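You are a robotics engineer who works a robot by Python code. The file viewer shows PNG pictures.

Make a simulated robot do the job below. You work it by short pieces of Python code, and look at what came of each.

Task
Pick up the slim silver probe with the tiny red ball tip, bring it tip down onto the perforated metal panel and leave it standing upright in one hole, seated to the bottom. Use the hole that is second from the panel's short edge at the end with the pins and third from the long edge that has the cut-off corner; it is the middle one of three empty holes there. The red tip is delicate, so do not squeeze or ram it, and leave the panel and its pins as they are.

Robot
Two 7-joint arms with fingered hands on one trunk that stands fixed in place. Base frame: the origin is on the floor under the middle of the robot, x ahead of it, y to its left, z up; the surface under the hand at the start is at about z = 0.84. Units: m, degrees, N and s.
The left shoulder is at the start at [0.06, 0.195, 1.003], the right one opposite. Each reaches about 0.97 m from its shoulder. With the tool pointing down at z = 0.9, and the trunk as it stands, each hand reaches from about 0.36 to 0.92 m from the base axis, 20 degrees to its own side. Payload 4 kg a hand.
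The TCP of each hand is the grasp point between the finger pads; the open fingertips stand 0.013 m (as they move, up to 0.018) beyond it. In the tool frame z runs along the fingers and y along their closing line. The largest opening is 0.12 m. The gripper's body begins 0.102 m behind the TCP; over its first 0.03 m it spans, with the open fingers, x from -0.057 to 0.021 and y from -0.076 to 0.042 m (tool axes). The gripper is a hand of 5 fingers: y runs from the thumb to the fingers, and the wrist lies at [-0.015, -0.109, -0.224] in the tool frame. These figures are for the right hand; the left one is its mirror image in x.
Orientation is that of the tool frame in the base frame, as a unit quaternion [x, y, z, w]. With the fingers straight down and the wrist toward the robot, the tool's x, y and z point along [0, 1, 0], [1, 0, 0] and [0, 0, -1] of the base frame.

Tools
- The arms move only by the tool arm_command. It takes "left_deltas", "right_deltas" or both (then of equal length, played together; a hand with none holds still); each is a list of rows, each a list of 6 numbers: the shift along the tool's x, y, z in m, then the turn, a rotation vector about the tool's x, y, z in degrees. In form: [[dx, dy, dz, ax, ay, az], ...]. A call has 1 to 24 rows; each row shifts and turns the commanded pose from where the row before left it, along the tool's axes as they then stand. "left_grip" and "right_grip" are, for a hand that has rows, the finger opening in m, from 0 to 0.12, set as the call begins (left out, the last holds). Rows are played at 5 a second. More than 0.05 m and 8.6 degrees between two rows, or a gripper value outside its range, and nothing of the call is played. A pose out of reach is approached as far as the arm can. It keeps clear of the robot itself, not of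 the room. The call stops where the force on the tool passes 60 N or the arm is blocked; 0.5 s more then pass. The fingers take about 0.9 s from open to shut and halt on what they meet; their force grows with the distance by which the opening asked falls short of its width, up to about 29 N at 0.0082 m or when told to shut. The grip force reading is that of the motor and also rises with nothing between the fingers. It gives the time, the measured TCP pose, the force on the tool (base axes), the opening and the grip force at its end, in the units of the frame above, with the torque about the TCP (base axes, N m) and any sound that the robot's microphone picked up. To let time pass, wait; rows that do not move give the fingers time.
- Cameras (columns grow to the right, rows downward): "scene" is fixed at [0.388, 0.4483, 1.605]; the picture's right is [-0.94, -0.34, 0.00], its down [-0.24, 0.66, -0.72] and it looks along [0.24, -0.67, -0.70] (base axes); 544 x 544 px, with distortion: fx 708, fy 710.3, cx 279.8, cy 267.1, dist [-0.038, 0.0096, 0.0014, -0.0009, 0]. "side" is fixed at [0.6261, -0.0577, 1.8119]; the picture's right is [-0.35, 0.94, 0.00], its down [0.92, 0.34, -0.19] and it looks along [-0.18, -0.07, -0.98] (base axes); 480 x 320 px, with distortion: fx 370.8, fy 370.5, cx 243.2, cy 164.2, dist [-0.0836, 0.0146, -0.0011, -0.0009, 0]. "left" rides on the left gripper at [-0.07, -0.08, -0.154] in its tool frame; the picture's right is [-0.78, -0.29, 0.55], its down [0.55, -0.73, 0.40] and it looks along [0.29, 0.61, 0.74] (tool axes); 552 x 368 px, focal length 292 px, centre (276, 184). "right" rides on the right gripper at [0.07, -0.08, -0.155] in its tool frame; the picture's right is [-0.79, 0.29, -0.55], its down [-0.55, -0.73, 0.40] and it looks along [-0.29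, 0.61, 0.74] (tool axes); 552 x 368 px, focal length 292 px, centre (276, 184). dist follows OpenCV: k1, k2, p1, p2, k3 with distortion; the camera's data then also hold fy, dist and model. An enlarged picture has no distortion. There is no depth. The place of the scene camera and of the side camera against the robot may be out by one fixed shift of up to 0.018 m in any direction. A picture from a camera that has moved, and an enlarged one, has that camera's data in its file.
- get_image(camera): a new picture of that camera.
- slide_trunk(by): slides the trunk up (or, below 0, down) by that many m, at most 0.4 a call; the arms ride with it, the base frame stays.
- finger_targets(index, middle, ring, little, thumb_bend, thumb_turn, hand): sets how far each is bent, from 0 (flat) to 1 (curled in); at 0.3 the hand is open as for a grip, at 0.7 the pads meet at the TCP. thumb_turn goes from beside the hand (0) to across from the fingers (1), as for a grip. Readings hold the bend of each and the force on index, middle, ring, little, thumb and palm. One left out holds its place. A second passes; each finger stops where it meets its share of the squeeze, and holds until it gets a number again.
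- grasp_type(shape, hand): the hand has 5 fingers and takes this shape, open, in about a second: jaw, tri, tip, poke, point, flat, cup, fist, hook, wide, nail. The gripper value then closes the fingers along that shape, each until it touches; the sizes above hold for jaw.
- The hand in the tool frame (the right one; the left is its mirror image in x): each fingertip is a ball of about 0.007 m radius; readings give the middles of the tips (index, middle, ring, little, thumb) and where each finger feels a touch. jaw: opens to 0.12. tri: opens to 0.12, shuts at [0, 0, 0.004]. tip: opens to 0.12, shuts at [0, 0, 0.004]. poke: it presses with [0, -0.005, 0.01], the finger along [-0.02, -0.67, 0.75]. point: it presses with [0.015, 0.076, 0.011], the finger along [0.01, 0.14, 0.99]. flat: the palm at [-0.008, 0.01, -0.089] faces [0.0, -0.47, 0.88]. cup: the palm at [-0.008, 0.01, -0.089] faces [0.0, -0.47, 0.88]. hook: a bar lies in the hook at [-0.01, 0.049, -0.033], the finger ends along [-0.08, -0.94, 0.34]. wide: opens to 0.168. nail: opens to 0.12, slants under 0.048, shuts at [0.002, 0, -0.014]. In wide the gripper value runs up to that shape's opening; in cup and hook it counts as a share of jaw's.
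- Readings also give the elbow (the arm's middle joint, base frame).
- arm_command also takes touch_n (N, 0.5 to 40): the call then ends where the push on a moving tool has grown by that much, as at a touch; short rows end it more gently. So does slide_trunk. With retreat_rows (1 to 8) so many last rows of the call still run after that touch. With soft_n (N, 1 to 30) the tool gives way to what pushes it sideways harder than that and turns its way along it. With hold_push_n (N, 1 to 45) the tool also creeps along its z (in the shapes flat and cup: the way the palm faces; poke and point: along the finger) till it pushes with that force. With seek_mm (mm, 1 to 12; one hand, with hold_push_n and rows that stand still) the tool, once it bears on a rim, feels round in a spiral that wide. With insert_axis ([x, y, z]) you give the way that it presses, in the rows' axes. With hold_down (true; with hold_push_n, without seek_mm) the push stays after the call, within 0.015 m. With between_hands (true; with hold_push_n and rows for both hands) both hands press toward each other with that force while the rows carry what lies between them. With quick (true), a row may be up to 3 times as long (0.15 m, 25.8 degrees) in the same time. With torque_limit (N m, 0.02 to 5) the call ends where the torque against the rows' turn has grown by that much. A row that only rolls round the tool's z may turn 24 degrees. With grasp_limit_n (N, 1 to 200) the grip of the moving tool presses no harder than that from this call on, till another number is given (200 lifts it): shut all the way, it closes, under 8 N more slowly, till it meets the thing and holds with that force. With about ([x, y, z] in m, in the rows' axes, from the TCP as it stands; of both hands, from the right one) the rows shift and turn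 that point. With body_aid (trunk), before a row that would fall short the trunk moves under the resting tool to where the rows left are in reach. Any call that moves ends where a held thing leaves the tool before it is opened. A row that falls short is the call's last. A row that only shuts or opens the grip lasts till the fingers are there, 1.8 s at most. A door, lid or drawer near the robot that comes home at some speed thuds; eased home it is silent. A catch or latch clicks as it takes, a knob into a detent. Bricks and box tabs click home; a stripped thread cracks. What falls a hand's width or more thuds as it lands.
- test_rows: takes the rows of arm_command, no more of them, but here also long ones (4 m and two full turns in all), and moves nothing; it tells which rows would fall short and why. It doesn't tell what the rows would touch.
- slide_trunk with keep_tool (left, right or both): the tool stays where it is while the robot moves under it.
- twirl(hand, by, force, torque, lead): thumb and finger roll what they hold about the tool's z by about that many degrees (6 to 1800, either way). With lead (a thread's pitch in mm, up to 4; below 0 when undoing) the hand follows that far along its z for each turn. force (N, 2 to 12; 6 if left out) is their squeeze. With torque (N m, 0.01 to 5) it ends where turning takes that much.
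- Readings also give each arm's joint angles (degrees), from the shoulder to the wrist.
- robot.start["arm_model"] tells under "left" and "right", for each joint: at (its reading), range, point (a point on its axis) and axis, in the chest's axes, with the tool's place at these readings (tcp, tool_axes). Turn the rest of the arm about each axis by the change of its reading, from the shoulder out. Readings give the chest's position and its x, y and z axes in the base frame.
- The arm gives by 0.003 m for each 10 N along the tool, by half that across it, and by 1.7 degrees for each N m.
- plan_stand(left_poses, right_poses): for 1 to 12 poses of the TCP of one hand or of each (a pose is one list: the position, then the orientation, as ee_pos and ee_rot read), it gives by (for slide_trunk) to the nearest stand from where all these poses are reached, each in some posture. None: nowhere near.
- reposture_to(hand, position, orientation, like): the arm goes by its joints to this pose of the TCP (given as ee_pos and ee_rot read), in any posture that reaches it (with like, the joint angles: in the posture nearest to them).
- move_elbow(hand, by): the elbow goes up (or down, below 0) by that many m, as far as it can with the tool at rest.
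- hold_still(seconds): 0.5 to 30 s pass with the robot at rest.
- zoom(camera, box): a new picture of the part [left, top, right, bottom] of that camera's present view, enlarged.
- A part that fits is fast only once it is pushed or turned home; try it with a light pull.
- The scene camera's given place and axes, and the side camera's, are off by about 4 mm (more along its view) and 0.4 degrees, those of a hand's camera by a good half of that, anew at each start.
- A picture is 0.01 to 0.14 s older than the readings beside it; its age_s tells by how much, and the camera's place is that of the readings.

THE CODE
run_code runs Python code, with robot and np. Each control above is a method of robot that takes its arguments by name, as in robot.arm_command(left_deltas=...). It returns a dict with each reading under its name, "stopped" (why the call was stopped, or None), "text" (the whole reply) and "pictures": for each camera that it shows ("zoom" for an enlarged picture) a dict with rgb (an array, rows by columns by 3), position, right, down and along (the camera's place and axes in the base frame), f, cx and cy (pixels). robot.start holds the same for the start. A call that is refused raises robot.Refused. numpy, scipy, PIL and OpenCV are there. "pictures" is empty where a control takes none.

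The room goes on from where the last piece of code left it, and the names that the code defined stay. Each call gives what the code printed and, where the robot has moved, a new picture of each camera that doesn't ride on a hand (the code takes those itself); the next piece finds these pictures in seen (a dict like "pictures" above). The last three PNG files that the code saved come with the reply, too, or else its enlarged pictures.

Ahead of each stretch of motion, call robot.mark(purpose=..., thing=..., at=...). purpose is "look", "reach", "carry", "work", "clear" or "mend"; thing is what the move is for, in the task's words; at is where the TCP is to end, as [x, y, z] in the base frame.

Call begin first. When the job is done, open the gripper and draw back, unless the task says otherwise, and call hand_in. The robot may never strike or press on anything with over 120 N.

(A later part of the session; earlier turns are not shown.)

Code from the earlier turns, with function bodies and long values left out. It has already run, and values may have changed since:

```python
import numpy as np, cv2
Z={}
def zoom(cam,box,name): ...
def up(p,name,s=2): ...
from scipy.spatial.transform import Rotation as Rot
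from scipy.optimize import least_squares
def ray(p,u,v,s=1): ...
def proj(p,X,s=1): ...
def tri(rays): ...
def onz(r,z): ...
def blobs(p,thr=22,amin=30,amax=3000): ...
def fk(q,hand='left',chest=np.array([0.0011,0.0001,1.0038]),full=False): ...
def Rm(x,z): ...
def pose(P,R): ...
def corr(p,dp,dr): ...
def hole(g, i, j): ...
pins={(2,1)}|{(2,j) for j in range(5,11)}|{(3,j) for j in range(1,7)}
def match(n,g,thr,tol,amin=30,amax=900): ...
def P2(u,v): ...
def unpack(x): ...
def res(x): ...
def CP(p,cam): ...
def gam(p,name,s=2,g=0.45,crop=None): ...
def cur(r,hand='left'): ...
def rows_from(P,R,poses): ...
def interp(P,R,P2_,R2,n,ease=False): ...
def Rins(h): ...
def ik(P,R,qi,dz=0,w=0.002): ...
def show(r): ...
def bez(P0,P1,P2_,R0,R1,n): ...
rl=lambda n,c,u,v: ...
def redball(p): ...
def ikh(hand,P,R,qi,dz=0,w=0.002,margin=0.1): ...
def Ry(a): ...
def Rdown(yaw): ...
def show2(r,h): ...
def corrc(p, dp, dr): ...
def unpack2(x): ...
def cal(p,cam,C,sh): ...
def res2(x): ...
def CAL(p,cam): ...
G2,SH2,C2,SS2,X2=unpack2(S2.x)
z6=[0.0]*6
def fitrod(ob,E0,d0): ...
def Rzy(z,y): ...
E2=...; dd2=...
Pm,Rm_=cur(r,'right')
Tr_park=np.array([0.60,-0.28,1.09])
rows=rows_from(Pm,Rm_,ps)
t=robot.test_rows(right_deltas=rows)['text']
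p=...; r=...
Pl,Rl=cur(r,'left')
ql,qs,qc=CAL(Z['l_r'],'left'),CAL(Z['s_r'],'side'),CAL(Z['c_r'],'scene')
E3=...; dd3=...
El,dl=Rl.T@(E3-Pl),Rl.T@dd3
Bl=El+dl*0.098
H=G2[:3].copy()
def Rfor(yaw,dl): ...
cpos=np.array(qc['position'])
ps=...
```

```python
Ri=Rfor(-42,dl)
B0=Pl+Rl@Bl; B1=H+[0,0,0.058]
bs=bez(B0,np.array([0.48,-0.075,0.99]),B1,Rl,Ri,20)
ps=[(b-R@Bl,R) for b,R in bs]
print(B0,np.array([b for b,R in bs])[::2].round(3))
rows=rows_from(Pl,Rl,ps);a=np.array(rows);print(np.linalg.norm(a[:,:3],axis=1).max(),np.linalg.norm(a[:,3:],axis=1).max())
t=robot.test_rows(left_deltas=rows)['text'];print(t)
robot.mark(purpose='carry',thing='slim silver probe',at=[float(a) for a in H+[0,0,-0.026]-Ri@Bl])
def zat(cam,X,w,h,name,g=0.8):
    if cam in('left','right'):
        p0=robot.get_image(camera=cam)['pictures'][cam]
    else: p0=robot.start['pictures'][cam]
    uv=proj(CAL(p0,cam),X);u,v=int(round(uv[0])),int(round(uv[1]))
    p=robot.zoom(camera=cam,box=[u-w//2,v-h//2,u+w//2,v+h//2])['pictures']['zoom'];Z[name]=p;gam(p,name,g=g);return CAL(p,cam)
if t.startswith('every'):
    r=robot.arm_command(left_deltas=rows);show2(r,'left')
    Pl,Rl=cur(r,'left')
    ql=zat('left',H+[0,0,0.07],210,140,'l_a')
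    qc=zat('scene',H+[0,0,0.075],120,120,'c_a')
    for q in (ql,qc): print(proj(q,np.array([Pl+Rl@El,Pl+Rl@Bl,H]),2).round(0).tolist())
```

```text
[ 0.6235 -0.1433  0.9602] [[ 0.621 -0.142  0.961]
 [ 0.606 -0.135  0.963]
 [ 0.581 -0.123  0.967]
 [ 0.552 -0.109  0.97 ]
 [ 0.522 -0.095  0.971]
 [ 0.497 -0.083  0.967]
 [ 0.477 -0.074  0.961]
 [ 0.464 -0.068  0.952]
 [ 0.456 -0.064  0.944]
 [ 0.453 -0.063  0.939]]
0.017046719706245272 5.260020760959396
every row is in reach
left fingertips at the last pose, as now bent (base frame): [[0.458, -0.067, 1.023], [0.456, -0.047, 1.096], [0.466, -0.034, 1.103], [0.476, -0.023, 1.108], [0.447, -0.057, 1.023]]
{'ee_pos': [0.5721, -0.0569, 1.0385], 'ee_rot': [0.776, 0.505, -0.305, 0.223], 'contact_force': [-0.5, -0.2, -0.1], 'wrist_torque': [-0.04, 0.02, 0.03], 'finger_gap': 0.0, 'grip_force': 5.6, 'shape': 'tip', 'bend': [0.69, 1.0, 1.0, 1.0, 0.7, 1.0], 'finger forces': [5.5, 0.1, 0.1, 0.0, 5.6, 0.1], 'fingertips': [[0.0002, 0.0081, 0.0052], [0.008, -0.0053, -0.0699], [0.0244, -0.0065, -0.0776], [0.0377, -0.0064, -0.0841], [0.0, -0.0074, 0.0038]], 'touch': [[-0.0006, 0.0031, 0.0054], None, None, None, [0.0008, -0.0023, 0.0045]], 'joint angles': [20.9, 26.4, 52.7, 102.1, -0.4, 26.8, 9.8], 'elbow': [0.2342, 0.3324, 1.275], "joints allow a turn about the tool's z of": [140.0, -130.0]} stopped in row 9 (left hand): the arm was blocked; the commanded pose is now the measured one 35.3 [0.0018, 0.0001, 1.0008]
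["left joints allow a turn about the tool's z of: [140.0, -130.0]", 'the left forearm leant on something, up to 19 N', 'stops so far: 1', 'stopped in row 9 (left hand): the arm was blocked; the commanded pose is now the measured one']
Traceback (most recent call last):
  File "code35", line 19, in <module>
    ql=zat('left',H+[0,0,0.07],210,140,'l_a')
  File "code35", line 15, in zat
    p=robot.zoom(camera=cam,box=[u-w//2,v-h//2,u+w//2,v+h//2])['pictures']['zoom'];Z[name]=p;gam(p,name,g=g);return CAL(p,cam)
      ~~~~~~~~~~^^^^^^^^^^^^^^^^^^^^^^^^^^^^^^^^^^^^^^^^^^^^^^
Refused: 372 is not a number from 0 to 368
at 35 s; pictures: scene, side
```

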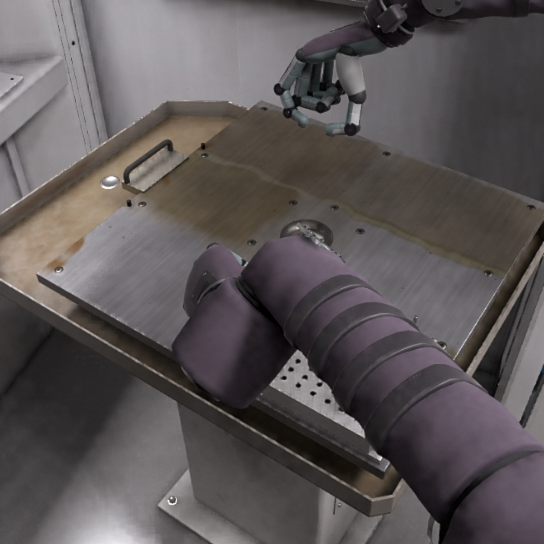

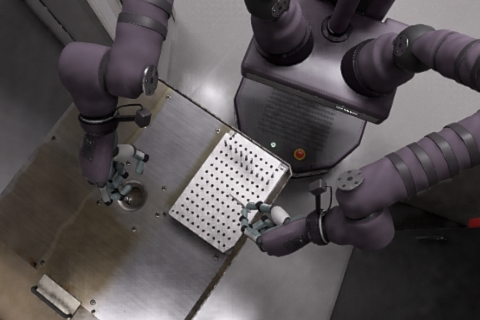

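```python
print(r['text'])
p=zoom('side',[300,40,480,320],'s_el');gam(p,'s_el',g=0.55,s=3)
p=zoom('scene',[344,344,544,544],'c_el');gam(p,'c_el',g=0.6)
p=robot.get_image(camera='left')['pictures']['left'];Z['l_el']=p;gam(p,'l_el',g=0.7)
pts=fk(np.array(r['left_joint angles']),full=True)[2];print(pts)
```

```text
time: 35.3
left_ee_pos: [0.5721, -0.0569, 1.0385]
left_ee_rot: [0.776, 0.505, -0.305, 0.223]
left_contact_force: [-0.5, -0.2, -0.1]
left_wrist_torque: [-0.04, 0.02, 0.03]
left_finger_gap: 0.0
left_grip_force: 5.6
left_shape: tip
left_bend: [0.69, 1.0, 1.0, 1.0, 0.7, 1.0]
left_finger forces: [5.5, 0.1, 0.1, 0.0, 5.6, 0.1]
left_fingertips: [[0.0002, 0.0081, 0.0052], [0.008, -0.0053, -0.0699], [0.0244, -0.0065, -0.0776], [0.0377, -0.0064, -0.0841], [0.0, -0.0074, 0.0038]]
left_touch: [[-0.0006, 0.0031, 0.0054], -, -, -, [0.0008, -0.0023, 0.0045]]
left_joint angles: [20.9, 26.4, 52.7, 102.1, -0.4, 26.8, 9.8]
left_elbow: [0.2342, 0.3324, 1.275]
right_ee_pos: [0.6009, -0.28, 1.0894]
right_ee_rot: [0.754, 0.632, 0.138, -0.109]
right_contact_force: [0.7, 0.4, 0.2]
right_wrist_torque: [0.05, -0.03, 0.0]
right_finger_gap: 0.0249
right_grip_force: 0.1
right_shape: nail
right_bend: [0.7, 0.93, 0.95, 0.96, 0.5, 1.0]
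right_finger forces: [0.0, 0.1, 0.0, 0.0, 0.0, 0.0]
right_fingertips: [[0.0005, 0.0196, -0.0129], [-0.0093, -0.0084, -0.0559], [-0.0243, -0.0097, -0.0658], [-0.0379, -0.0113, -0.0734], [-0.0009, -0.0203, -0.0141]]
right_joint angles: [33.0, 3.0, 36.7, 99.6, -15.3, 38.5, 21.0]
right_elbow: [0.1119, -0.3215, 1.3273]
left joints allow a turn about the tool's z of: [140.0, -130.0]
the left forearm leant on something, up to 19 N
trunk travel left (down, up): [-0.424, 0.166]
chest position: [0.0018, 0.0001, 1.0008]
chest axes: [[1.0, 0.0, -0.0021], [0.0, 1.0, 0.0006], [0.0021, -0.0006, 1.0]]
stops so far: 1
stopped in row 9 (left hand): the arm was blocked; the commanded pose is now the measured one
s_el (320, 480, 3) {'position': array([ 0.6261, -0.0577,  1.8119]), 'right': array([-0.3494,  0.937 ,  0.    ]), 'down': array([ 0.9204,  0.3432, -0.1873]), 'along': array([-0.1755, -0.0654, -0.9823]), 'f': 403.4, 'cx': 196.8, 'cy': 140.9, 'age_s': 0.045}
c_el (544, 544, 3) {'position': array([0.388 , 0.4483, 1.605 ]), 'right': array([-0.9415, -0.3371,  0.    ]), 'down': array([-0.2351,  0.6566, -0.7167]), 'along': array([ 0.2416, -0.6747, -0.6974]), 'f': 1899.6, 'cx': -172.6, 'cy': -204.6, 'age_s': 0.039}
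[[0.06   0.138  0.848 ]
 [0.0598 0.1951 1.0041]
 [0.1036 0.2433 1.0873]
 [0.2355 0.3329 1.2791]
 [0.3348 0.2667 1.2819]
 [0.5294 0.1429 1.1878]
 [0.5543 0.0899 1.1496]]
at 35 s; pictures: s_el.png, c_el.png, l_el.png
```

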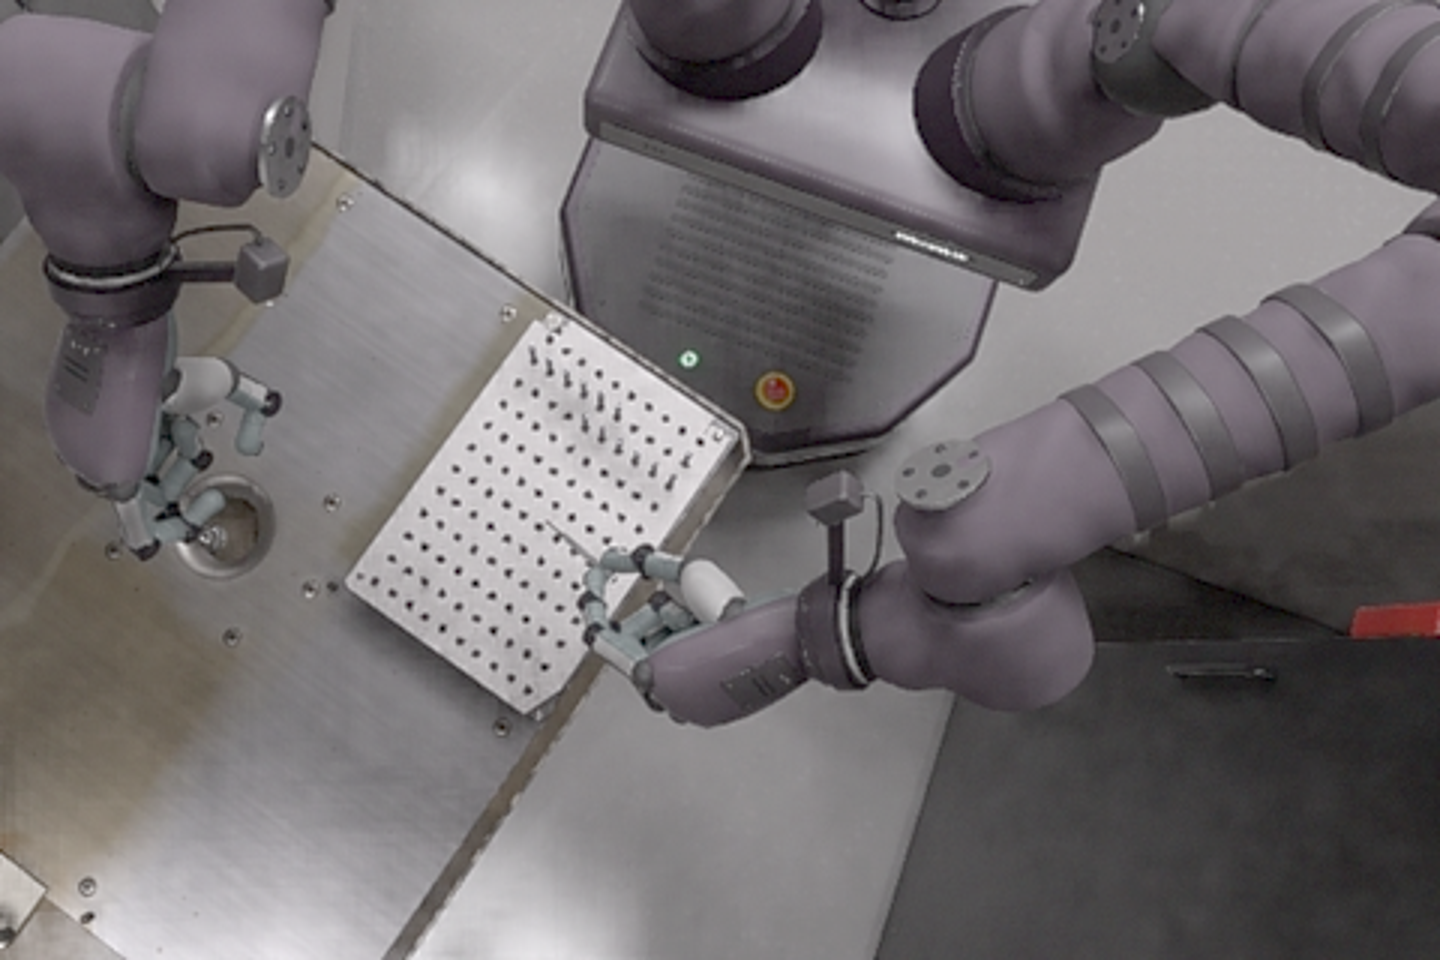

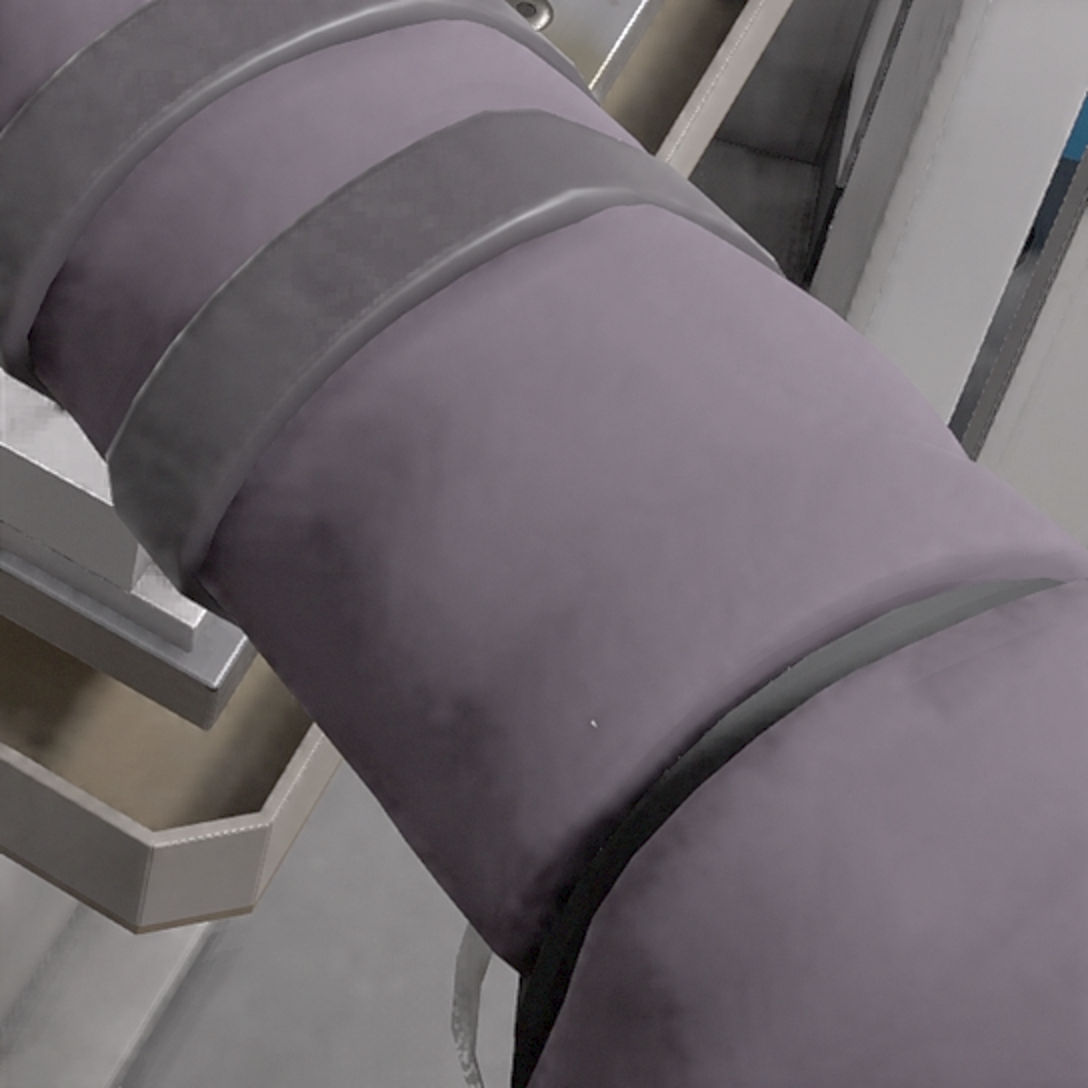

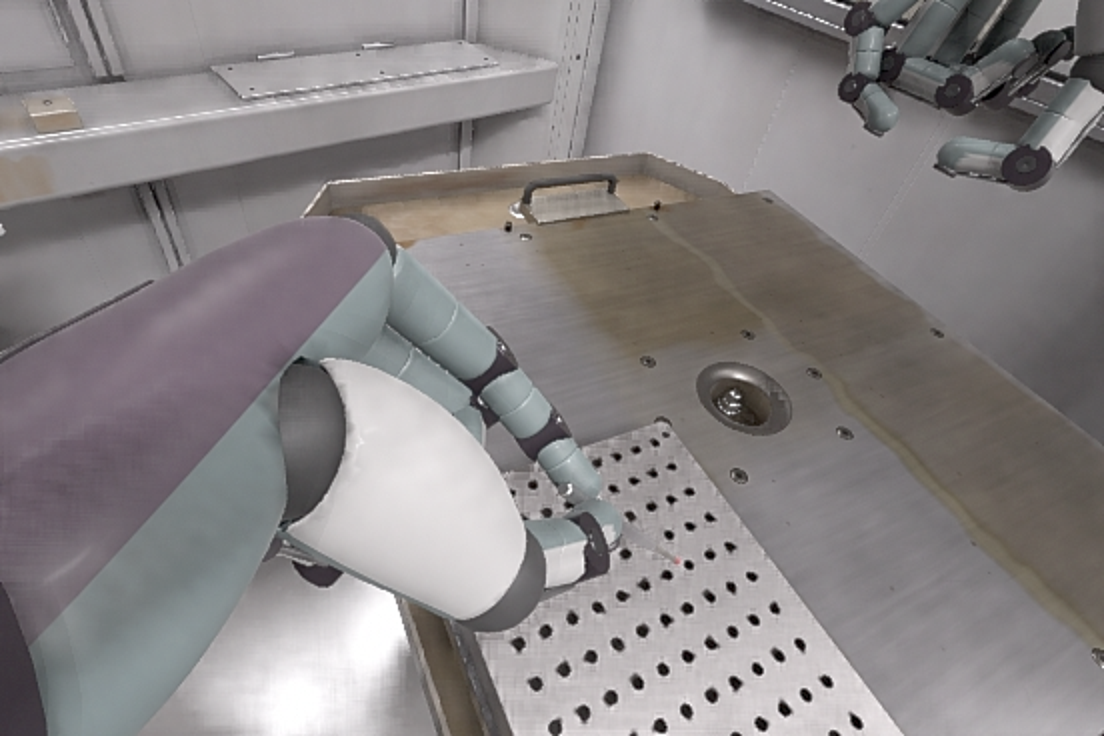

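```python
p0=robot.start['pictures']['side'];gam(p0,'s_start',s=5,g=0.55,crop=(320,60,480,260))
def undist(p,u,v):
    K=np.array([[p['f'],0,p['cx']],[0,p['fy'],p['cy']],[0,0,1]])
    x,y=cv2.undistortPoints(np.array([[[u+.5,v+.5]]],float),K,np.array(p['dist']))[0,0]
    d=p['right']*x+p['down']*y+p['along'];return np.array(p['position']),d/np.linalg.norm(d)
q=CAL(p0,'side')
for uv in ((352,180),(358,190),(450,222)):
    print(uv,[onz(undist(q,*uv),z).round(3).tolist() for z in (0,0.1)])
qn=np.array(r['left_joint angles']);pts=fk(qn,full=True)[2]
def circle(S,W):
    a,b=0.3543,0.3646;L=np.linalg.norm(W-S);n=(W-S)/L;t=(a*a-b*b+L*L)/(2*L);rad=np.sqrt(a*a-t*t)
    upv=np.array([0,0,1.])-n*n[2];upv/=np.linalg.norm(upv);out=np.cross(upv,n);return S+n*t,rad,upv,out
S_=pts[1]
def swivel(W,El_):
    c,rad,u_,o_=circle(S_,W);return np.degrees(np.arctan2((El_-c)@o_,(El_-c)@u_))
print('swivel now',swivel(pts[5],pts[3]))
for qq in ([-20.4,6.6,2.7,107,-44.2,44.9,42.5],[-21.2,73.9,24.3,41.5,-46.4,41.4,8.1],[18,28.3,45.6,90.1,-1.7,29.3,19.5],[14.3,30,42.9,95.4,-2.3,21.4,20.7],[23.4,42.8,53.9,92,3.8,22.2,11.5]):
    pp=fk(np.array(qq),full=True)[2];print(round(swivel(pp[5],pp[3])),pp[3])
Pl,Rl=cur(r,'left')
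for yaw in (-25,-42):
    Ri=Rfor(yaw,dl);T1=H+[0,0,0.058]-Ri@Bl
    for P_,R_ in [(Pl,Rl)]+interp(Pl,Rl,T1,Ri,3)+[(T1-[0,0,0.088],Ri)]:
        W=P_+R_@np.array([0.015,-0.109,-0.224]);c,rad,u_,o_=circle(S_,W)
        print(yaw,[(c+rad*(u_*np.cos(np.radians(s))+o_*np.sin(np.radians(s)))).round(3).tolist() for s in (0,15,30,40)])
```

```text
(352, 180) [[0.185, 0.371, 0.0], [0.209, 0.347, 0.1]]
(358, 190) [[0.222, 0.414, 0.0], [0.245, 0.388, 0.1]]
(450, 222) [[0.213, 0.903, 0.0], [0.236, 0.85, 0.1]]
swivel now 38.23108952160882
22 [0.1317 0.2866 1.3387]
24 [0.3784 0.0856 1.1135]
37 [0.2486 0.3284 1.2726]
36 [0.2595 0.3181 1.2695]
48 [0.3061 0.3477 1.2078]
-25 [[0.2, 0.179, 1.329], [0.21, 0.244, 1.321], [0.226, 0.304, 1.297], [0.239, 0.339, 1.274]]
-25 [[0.145, 0.177, 1.347], [0.164, 0.244, 1.339], [0.189, 0.305, 1.315], [0.209, 0.34, 1.291]]
-25 [[0.096, 0.182, 1.356], [0.126, 0.248, 1.348], [0.163, 0.307, 1.324], [0.191, 0.339, 1.3]]
-25 [[0.062, 0.194, 1.358], [0.106, 0.255, 1.35], [0.156, 0.306, 1.326], [0.191, 0.333, 1.303]]
-25 [[0.097, 0.173, 1.356], [0.141, 0.238, 1.346], [0.189, 0.295, 1.318], [0.222, 0.326, 1.291]]
-42 [[0.2, 0.179, 1.329], [0.21, 0.244, 1.321], [0.226, 0.304, 1.297], [0.239, 0.339, 1.274]]
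-42 [[0.156, 0.176, 1.345], [0.173, 0.243, 1.336], [0.196, 0.304, 1.312], [0.215, 0.339, 1.288]]
-42 [[0.112, 0.179, 1.354], [0.138, 0.246, 1.346], [0.171, 0.305, 1.322], [0.196, 0.339, 1.298]]
-42 [[0.073, 0.189, 1.358], [0.11, 0.253, 1.35], [0.154, 0.308, 1.326], [0.186, 0.338, 1.302]]
-42 [[0.109, 0.172, 1.354], [0.146, 0.24, 1.345], [0.188, 0.3, 1.317], [0.217, 0.334, 1.289]]
at 35 s; pictures: s_start.png
```

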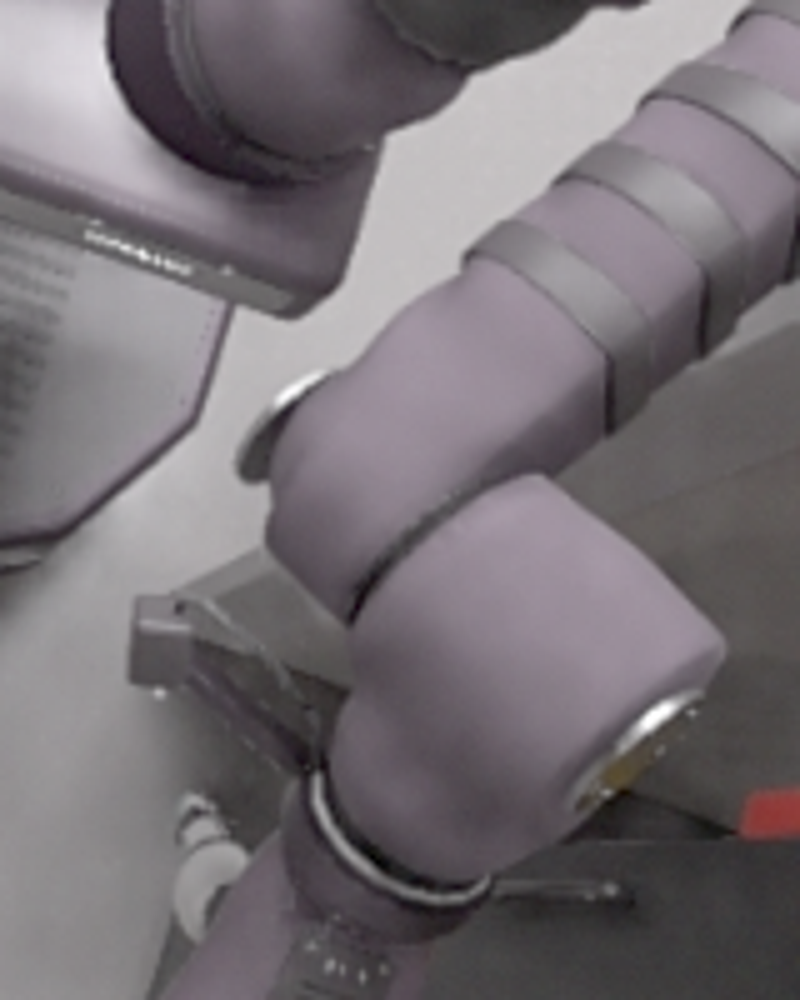

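```python
robot.mark(purpose='mend',thing='left elbow, away from the post',at=[float(a) for a in Pl])
r=robot.move_elbow(hand='left',by=0.048);show2(r,'left')
pp=fk(np.array(r['left_joint angles']),full=True)[2];print(swivel(pp[5],pp[3]))
Pl,Rl=cur(r,'left')
def zat(cam,X,w,h,name,g=0.8):
    p0=robot.get_image(camera=cam)['pictures'][cam] if cam in('left','right') else robot.start['pictures'][cam]
    Hh,Ww=p0['rgb'].shape[:2]
    uv=proj(CAL(p0,cam),X);u=int(np.clip(round(uv[0]),w//2,Ww-w//2));v=int(np.clip(round(uv[1]),h//2,Hh-h//2))
    p=robot.zoom(camera=cam,box=[u-w//2,v-h//2,u+w//2,v+h//2])['pictures']['zoom'];Z[name]=p;gam(p,name,g=g);return CAL(p,cam)
ql=zat('left',Pl+Rl@[0,0,0.03],120,80,'l_b');qs=zat('side',Pl+Rl@[0,0,0.04],60,40,'s_b')
for q in (ql,qs): print(proj(q,np.array([Pl+Rl@El,Pl+Rl@Bl]),2).round(0).tolist())
```

```text
{'ee_pos': [0.5726, -0.0568, 1.039], 'ee_rot': [0.776, 0.505, -0.304, 0.224], 'contact_force': [0.3, -0.2, -0.1], 'wrist_torque': [0.03, 0.02, 0.02], 'finger_gap': 0.0011, 'grip_force': 5.8, 'shape': 'tip', 'bend': [0.69, 1.0, 1.0, 1.0, 0.7, 1.0], 'finger forces': [5.8, 0.0, 0.0, 0.1, 5.8, 0.0], 'fingertips': [[0.0002, 0.0081, 0.0052], [0.008, -0.0053, -0.0699], [0.0244, -0.0065, -0.0776], [0.0377, -0.0064, -0.0841], [-0.0008, -0.0068, 0.0025]], 'touch': [[-0.0004, 0.0036, 0.0045], None, None, None, [0.001, -0.0013, 0.0037]], 'joint angles': [-28.7, 22.5, -12.3, 93.8, 45.5, 39.7, -23.6], 'elbow': [0.2139, 0.2319, 1.3207]} None 37.5 [0.0015, 0.0002, 1.0011]
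['the left forearm leant on something, up to 9 N', 'stops so far: 1']
12.463430882507538
[[280.0, 245.0], [783.0, 568.0]]
[[677.0, 489.0], [346.0, 211.0]]
at 37 s; pictures: scene, side, l_b.png, s_b.png
```

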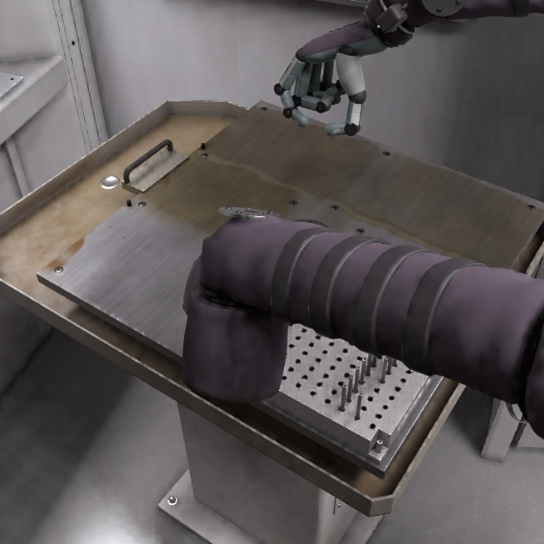

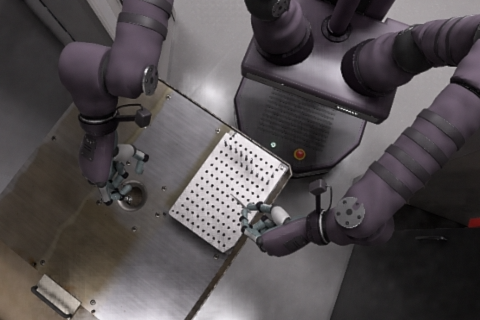

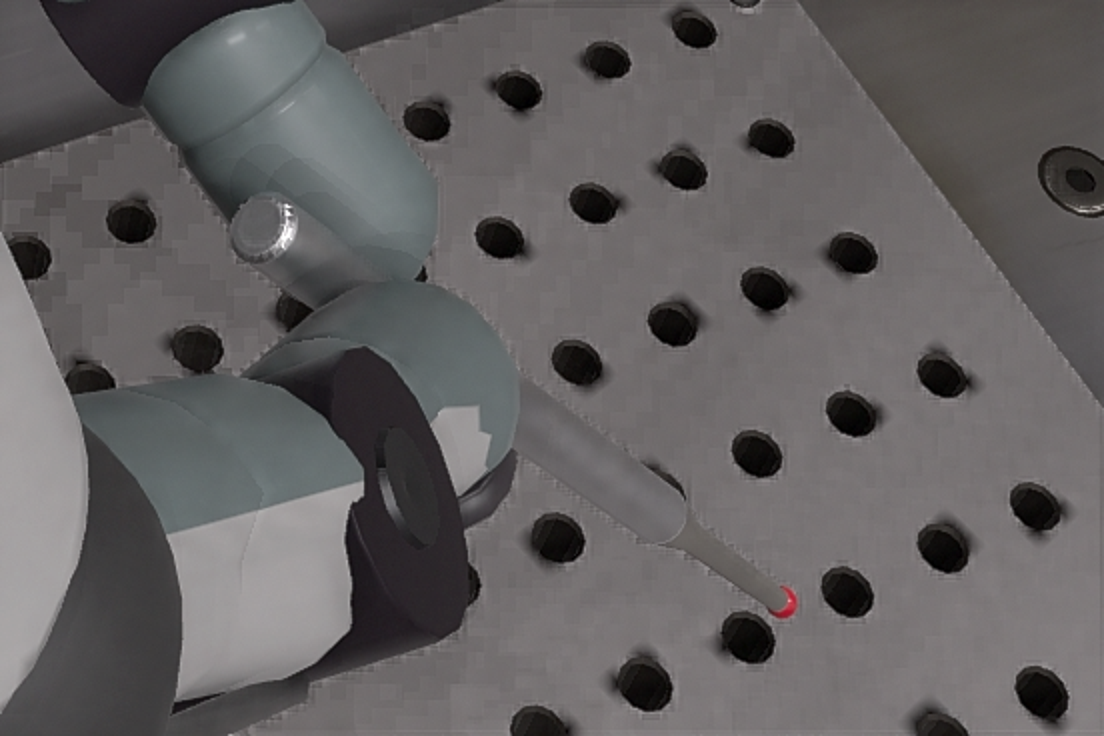

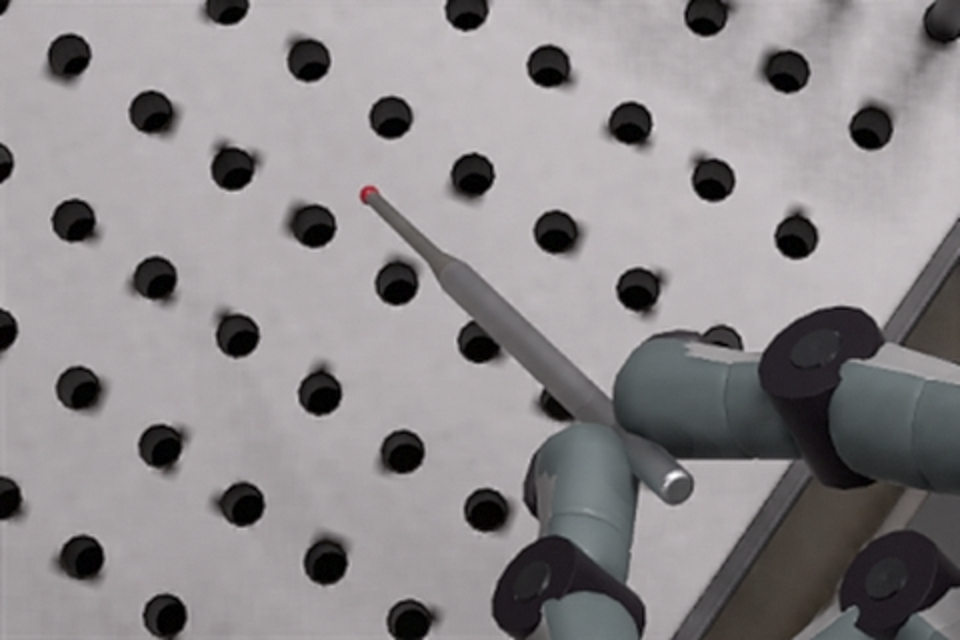

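```python
E3,dd3=fitrod([(ql,0,(261,229),1),(qs,0,(678,486),1),(ql,0.098,(782,602),1),(qs,0.098,(369,194),1)],Pl+Rl@El,Rl@dl)
El,dl=Rl.T@(E3-Pl),Rl.T@dd3;Bl=El+dl*0.098;print('left frame',El,dl,Bl)
Ri=Rfor(-38,dl)
B0=Pl+Rl@Bl; B1=H+[0,0,0.058]
bs=bez(B0,np.array([0.47,-0.07,0.975]),B1,Rl,Ri,14)
ps=[(b-R@Bl,R) for b,R in bs]
rows=rows_from(Pl,Rl,ps)
t=robot.test_rows(left_deltas=rows)['text'];print(t)
robot.mark(purpose='carry',thing='slim silver probe',at=[float(a) for a in H+[0,0,-0.026]-Ri@Bl])
if t.startswith('every'):
    r=robot.arm_command(left_deltas=rows[:6]);print(r['left_elbow'],r['stopped'])
    if r['stopped'] is None and r['left_elbow'][1]<0.265:
        r=robot.arm_command(left_deltas=rows[6:])
    show2(r,'left')
    Pl,Rl=cur(r,'left')
    ql=zat('left',Pl+Rl@[0,0,0.05],180,120,'l_a')
    qc=zat('scene',H+[0,0,0.075],120,120,'c_a')
    for q in (ql,qc): print(proj(q,np.array([Pl+Rl@El,Pl+Rl@Bl,H]),2).round(0).tolist())
```

```text
res mm [ 0.86  0.3   0.14  0.84  0.72  0.1   0.2   0.76 -0.  ]
left frame [-0.      0.0009 -0.0096] [ 0.0841 -0.0741  0.9937] [ 0.0082 -0.0064  0.0877]
every row is in reach
left fingertips at the last pose, as now bent (base frame): [[0.458, -0.067, 1.022], [0.452, -0.045, 1.095], [0.461, -0.031, 1.101], [0.47, -0.019, 1.106], [0.446, -0.058, 1.023]]
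[0.1436, 0.2453, 1.3404] None
{'ee_pos': [0.4511, -0.0611, 1.0261], 'ee_rot': [0.898, 0.437, -0.022, 0.053], 'contact_force': [0.0, 0.1, 0.4], 'wrist_torque': [0.01, 0.0, 0.01], 'finger_gap': 0.0026, 'grip_force': 6.1, 'shape': 'tip', 'bend': [0.7, 1.0, 1.0, 1.0, 0.7, 1.0], 'finger forces': [5.8, 0.1, 0.0, 0.1, 5.8, 0.1], 'fingertips': [[-0.0008, 0.0079, 0.0042], [0.008, -0.0053, -0.0699], [0.0244, -0.0065, -0.0776], [0.0377, -0.0064, -0.0841], [0.0003, -0.0083, 0.0028]], 'touch': [[-0.0007, 0.0034, 0.0034], None, None, None, [-0.0002, -0.0022, 0.0037]], 'joint angles': [-69.1, 5.6, -25.8, 125.3, -25.0, 23.0, 23.0], 'elbow': [0.099, 0.2587, 1.3486], "joints allow a turn about the tool's z of": [0.0, 0.0]} None 41.9 [0.0007, -0.0009, 1.0025]
["left joints allow a turn about the tool's z of: [0.0, 0.0]", 'stops so far: 1']
[[294.0, 252.0], [639.0, 495.0], [763.0, 570.0]]
[[611.0, 138.0], [534.0, 646.0], [491.0, 896.0]]
at 42 s; pictures: scene, side, l_a.png, c_a.png
```

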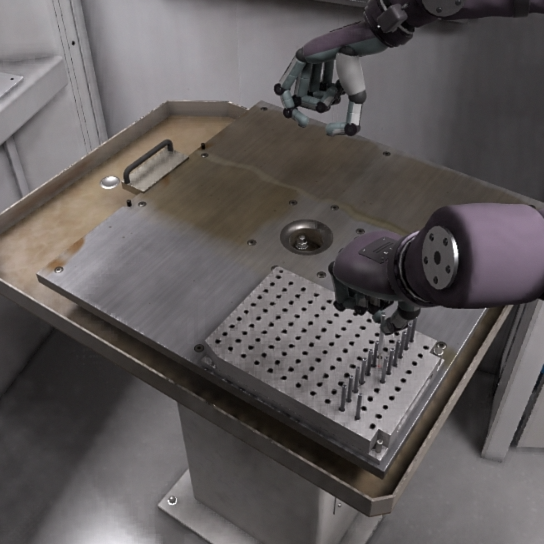

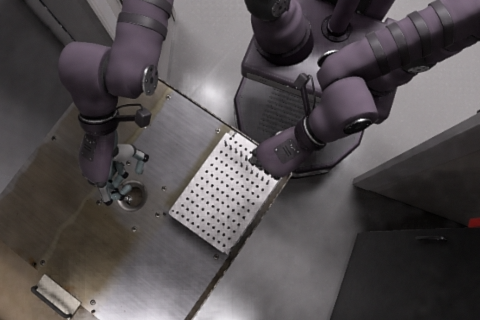

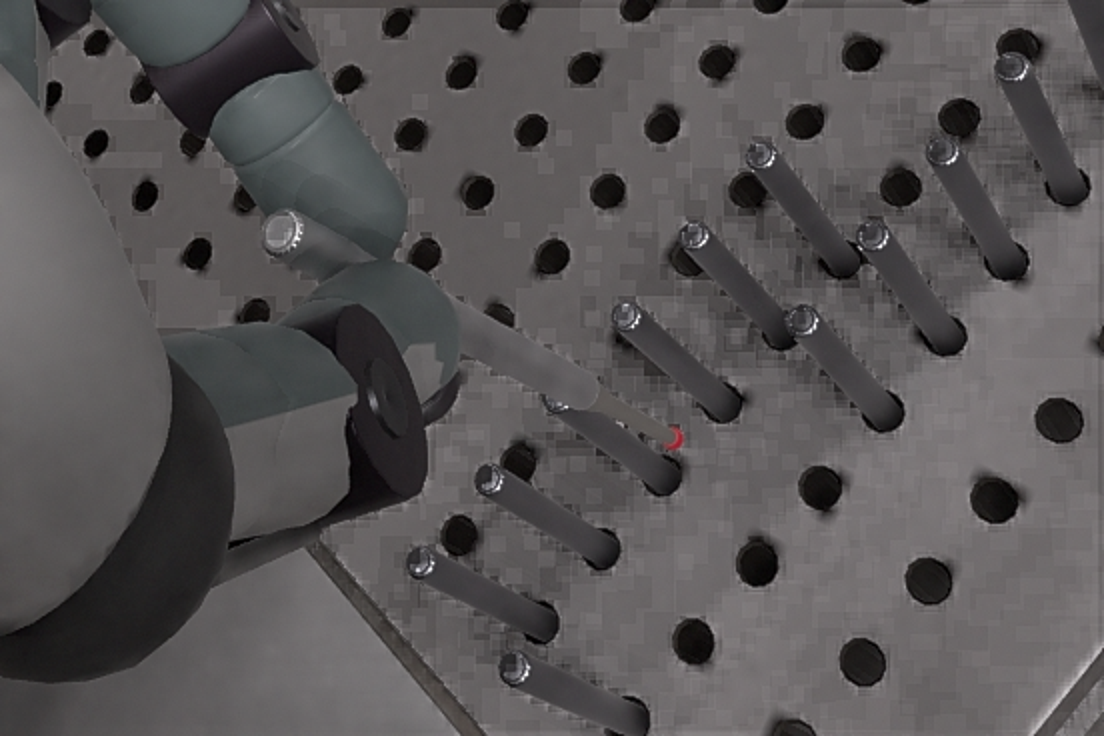

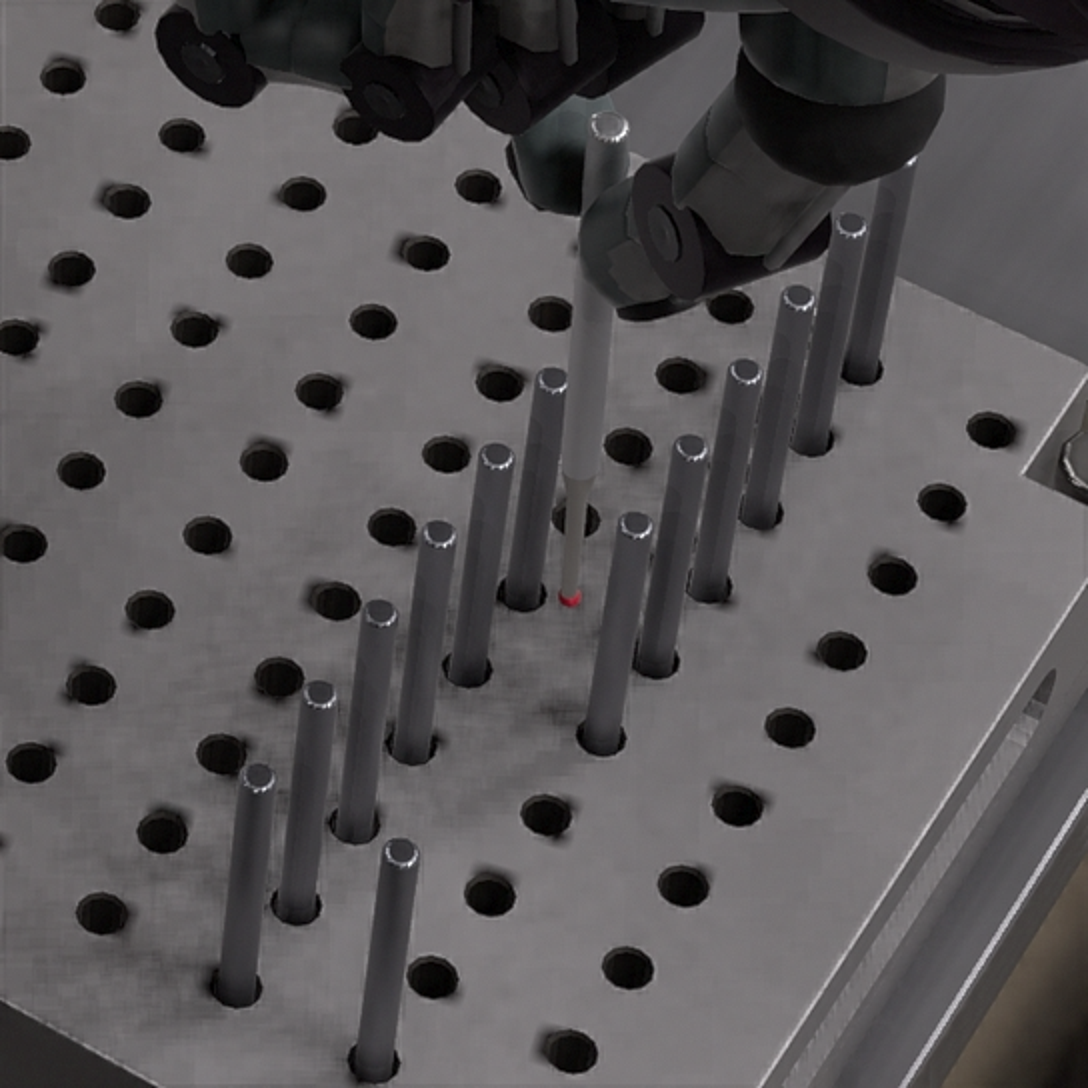

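```python
def holes_in(q,thr,tol,ex=()):
    g=cv2.GaussianBlur(cv2.cvtColor(q['rgb'],cv2.COLOR_RGB2GRAY),(3,3),0)
    out=[]
    for i in range(1,13):
        for j in range(1,11):
            if (i,j) in pins or (i,j) in ex: continue
            X=hole(G2,i,j);uv=proj(q,X)
            ring=proj(q,X+0.0034*np.stack([np.cos(np.linspace(0,6.283,24)),np.sin(np.linspace(0,6.283,24)),np.zeros(24)],1))
            A=cv2.contourArea(ring.astype(np.float32));rr=int(np.sqrt(A/np.pi)*2.0+tol)
            u,v=int(uv[0]),int(uv[1])
            if not(rr<u<g.shape[1]-rr and rr<v<g.shape[0]-rr): continue
            w=g[v-rr:v+rr+1,u-rr:u+rr+1]
            lo,hi=np.percentile(w,3),np.percentile(w,70)
            if hi-lo<30: continue
            m=(w<lo+thr*(hi-lo)).astype(np.uint8)
            n,l,st,c=cv2.connectedComponentsWithStats(m)
            if n<2: continue
            k=1+st[1:,4].argmax()
            if 0.75*A<st[k,4]<1.2*A and np.linalg.norm(c[k]+[u-rr,v-rr]-uv)<tol: out.append(((i,j),c[k]+[u-rr,v-rr]))
    return out
def refine(q,sp=0.002,sr=0.2,tol=9,thr=0.4):
    for it in range(2):
        hs=holes_in(q,thr,tol if it==0 else 3)
        def f(x):
            c=corr(q,x[:3],x[3:]);return np.concatenate([np.concatenate([(proj(c,hole(G2,*ij))-uv)/0.5 for ij,uv in hs]),x[:3]/sp,x[3:]/np.radians(sr)])
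        s=least_squares(f,np.zeros(6),loss='soft_l1',x_scale=0.001);q=corr(q,s.x[:3],s.x[3:])
        print(len(hs),'rms px',(np.sqrt(np.mean(s.fun[:-6]**2))*0.5).round(2),s.x)
    return q
qlr,qcr=refine(ql),refine(qc)
E4,dd4=fitrod([(qlr,0,(281,232),1),(qcr,0,(609,126),1),(qlr,0.098,(673,438),1),(qcr,0.098,(570,599),1)],Pl+Rl@El,Rl@dl)
B4=E4+dd4*0.098
print('ball-hole',B4-H,'dir',dd4,np.degrees(np.arccos(-dd4[2])))
El,dl=Rl.T@(E4-Pl),Rl.T@dd4;Bl=El+dl*0.098;print('left frame',El,dl,Bl)
a=np.cross(dd4,[0,0,-1.]);Rfix=Rot.from_rotvec(a/np.linalg.norm(a)*np.arcsin(np.linalg.norm(a))).as_matrix()@Rl
print(robot.test_rows(left_deltas=rows_from(Pl,Rl,[(H+[0,0,z]-Rfix@Bl,Rfix) for z in (0.04,0.008,-0.015,-0.035,0.06)]))['text'])
```

```text
29 rms px 0.89 [ 0.0004  0.0007 -0.0014 -0.001   0.0033  0.0005]
29 rms px 0.72 [-0.0001  0.0002 -0.0003 -0.0006 -0.0006 -0.0001]
36 rms px 0.64 [ 0.0004  0.0002 -0.0008 -0.0007  0.0006  0.0001]
39 rms px 0.62 [-0.0004  0.0003 -0.0003 -0.0005 -0.0003  0.0003]
res mm [ 0.04 -0.11 -0.02  0.15  0.01  0.19 -0.04 -0.23 -0.  ]
ball-hole [-0.0036 -0.0063  0.059 ] dir [-0.0306 -0.0803 -0.9963] 4.931752089519228
left frame [-0.0001  0.0015 -0.0105] [ 0.0037 -0.0505  0.9987] [ 0.0003 -0.0034  0.0874]
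every row is in reach
left fingertips at the last pose, as now bent (base frame): [[0.458, -0.068, 1.024], [0.451, -0.051, 1.097], [0.46, -0.037, 1.105], [0.468, -0.026, 1.111], [0.446, -0.058, 1.024]]
at 42 s; pictures: scene, side
```

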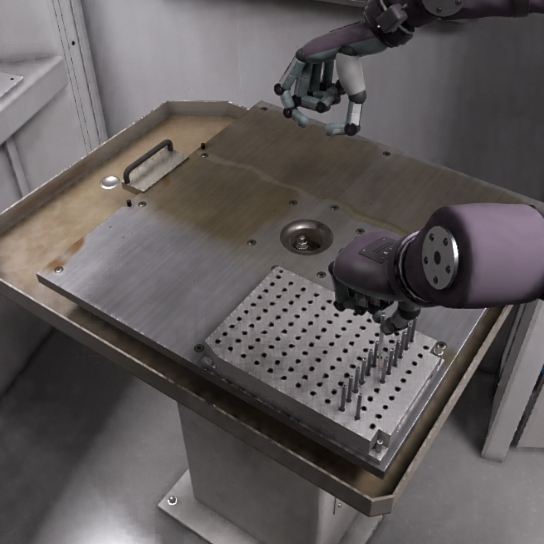

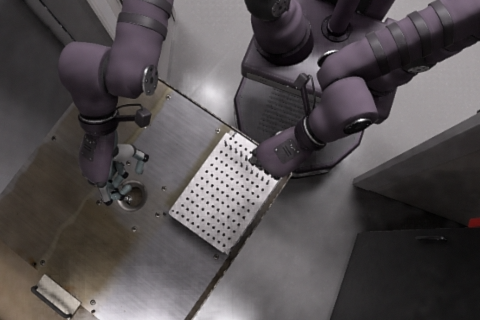

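```python
robot.mark(purpose='carry',thing='slim silver probe',at=[float(a) for a in H+[0,0,-0.026]-Rfix@Bl])
bs=bez(B4,H+[0,0,0.045],H+[0,0,0.0075],Rl,Rfix,10)
ps=[(b-R@Bl,R) for b,R in bs]
r=robot.arm_command(left_deltas=rows_from(Pl,Rl,ps));show2(r,'left');print(ps[-1][0])
Pl,Rl=cur(r,'left')
ql=zat('left',Pl+Rl@[0,0,0.05],180,120,'l_a')
qc=zat('scene',H+[0,0,0.04],100,100,'c_a')
qlr,qcr=refine(ql),refine(qc)
for q in (qlr,qcr): print(proj(q,np.array([Pl+Rl@El,Pl+Rl@Bl,H]),2).round(0).tolist(),redball(q))
```

```text
{'ee_pos': [0.4511, -0.0632, 0.9748], 'ee_rot': [0.899, 0.437, 0.009, 0.024], 'contact_force': [0.0, 0.0, -1.4], 'wrist_torque': [0.01, -0.02, -0.02], 'finger_gap': 0.0024, 'grip_force': 6.6, 'shape': 'tip', 'bend': [0.7, 1.0, 1.0, 1.0, 0.7, 1.0], 'finger forces': [5.8, 0.0, 0.0, 0.0, 5.7, 0.0], 'fingertips': [[-0.0008, 0.0079, 0.0042], [0.008, -0.0053, -0.0699], [0.0244, -0.0065, -0.0776], [0.0377, -0.0064, -0.0841], [-0.0006, -0.0082, 0.0047]], 'touch': [[-0.0009, 0.0034, 0.0038], None, None, None, [-0.0007, -0.0018, 0.0038]], 'joint angles': [-76.5, 11.5, -34.9, 131.2, -36.3, 15.2, 33.3], 'elbow': [0.1051, 0.2238, 1.3525], "joints allow a turn about the tool's z of": [0.0, -80.0]} None 44.3 [0.0007, -0.0009, 1.0022]
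["left joints allow a turn about the tool's z of: [0.0, -80.0]", 'stops so far: 1']
[ 0.452  -0.0618  0.975 ]
14 rms px 0.77 [ 0.0012 -0.0001 -0.0004 -0.0005  0.0034 -0.0002]
15 rms px 0.72 [ 0.0002  0.0003  0.0005 -0.0009  0.0014 -0.0001]
19 rms px 0.75 [-0.0008  0.0006  0.0004 -0.0001 -0.0005  0.0005]
20 rms px 0.73 [-0.0003 -0.0002  0.0001  0.0002 -0.0004  0.0001]
[[290.0, 238.0], [676.0, 445.0], [685.0, 463.0]] (array([337.5, 219.5]), array([338.125, 220.175]), (np.int32(8), np.int32(10)))
[[612.0, 154.0], [529.0, 714.0], [512.0, 760.0]] (array([263.5, 355.5]), array([264.1923, 356.1538]), (np.int32(8), np.int32(6)))
at 44 s; pictures: scene, side, l_a.png, c_a.png
```

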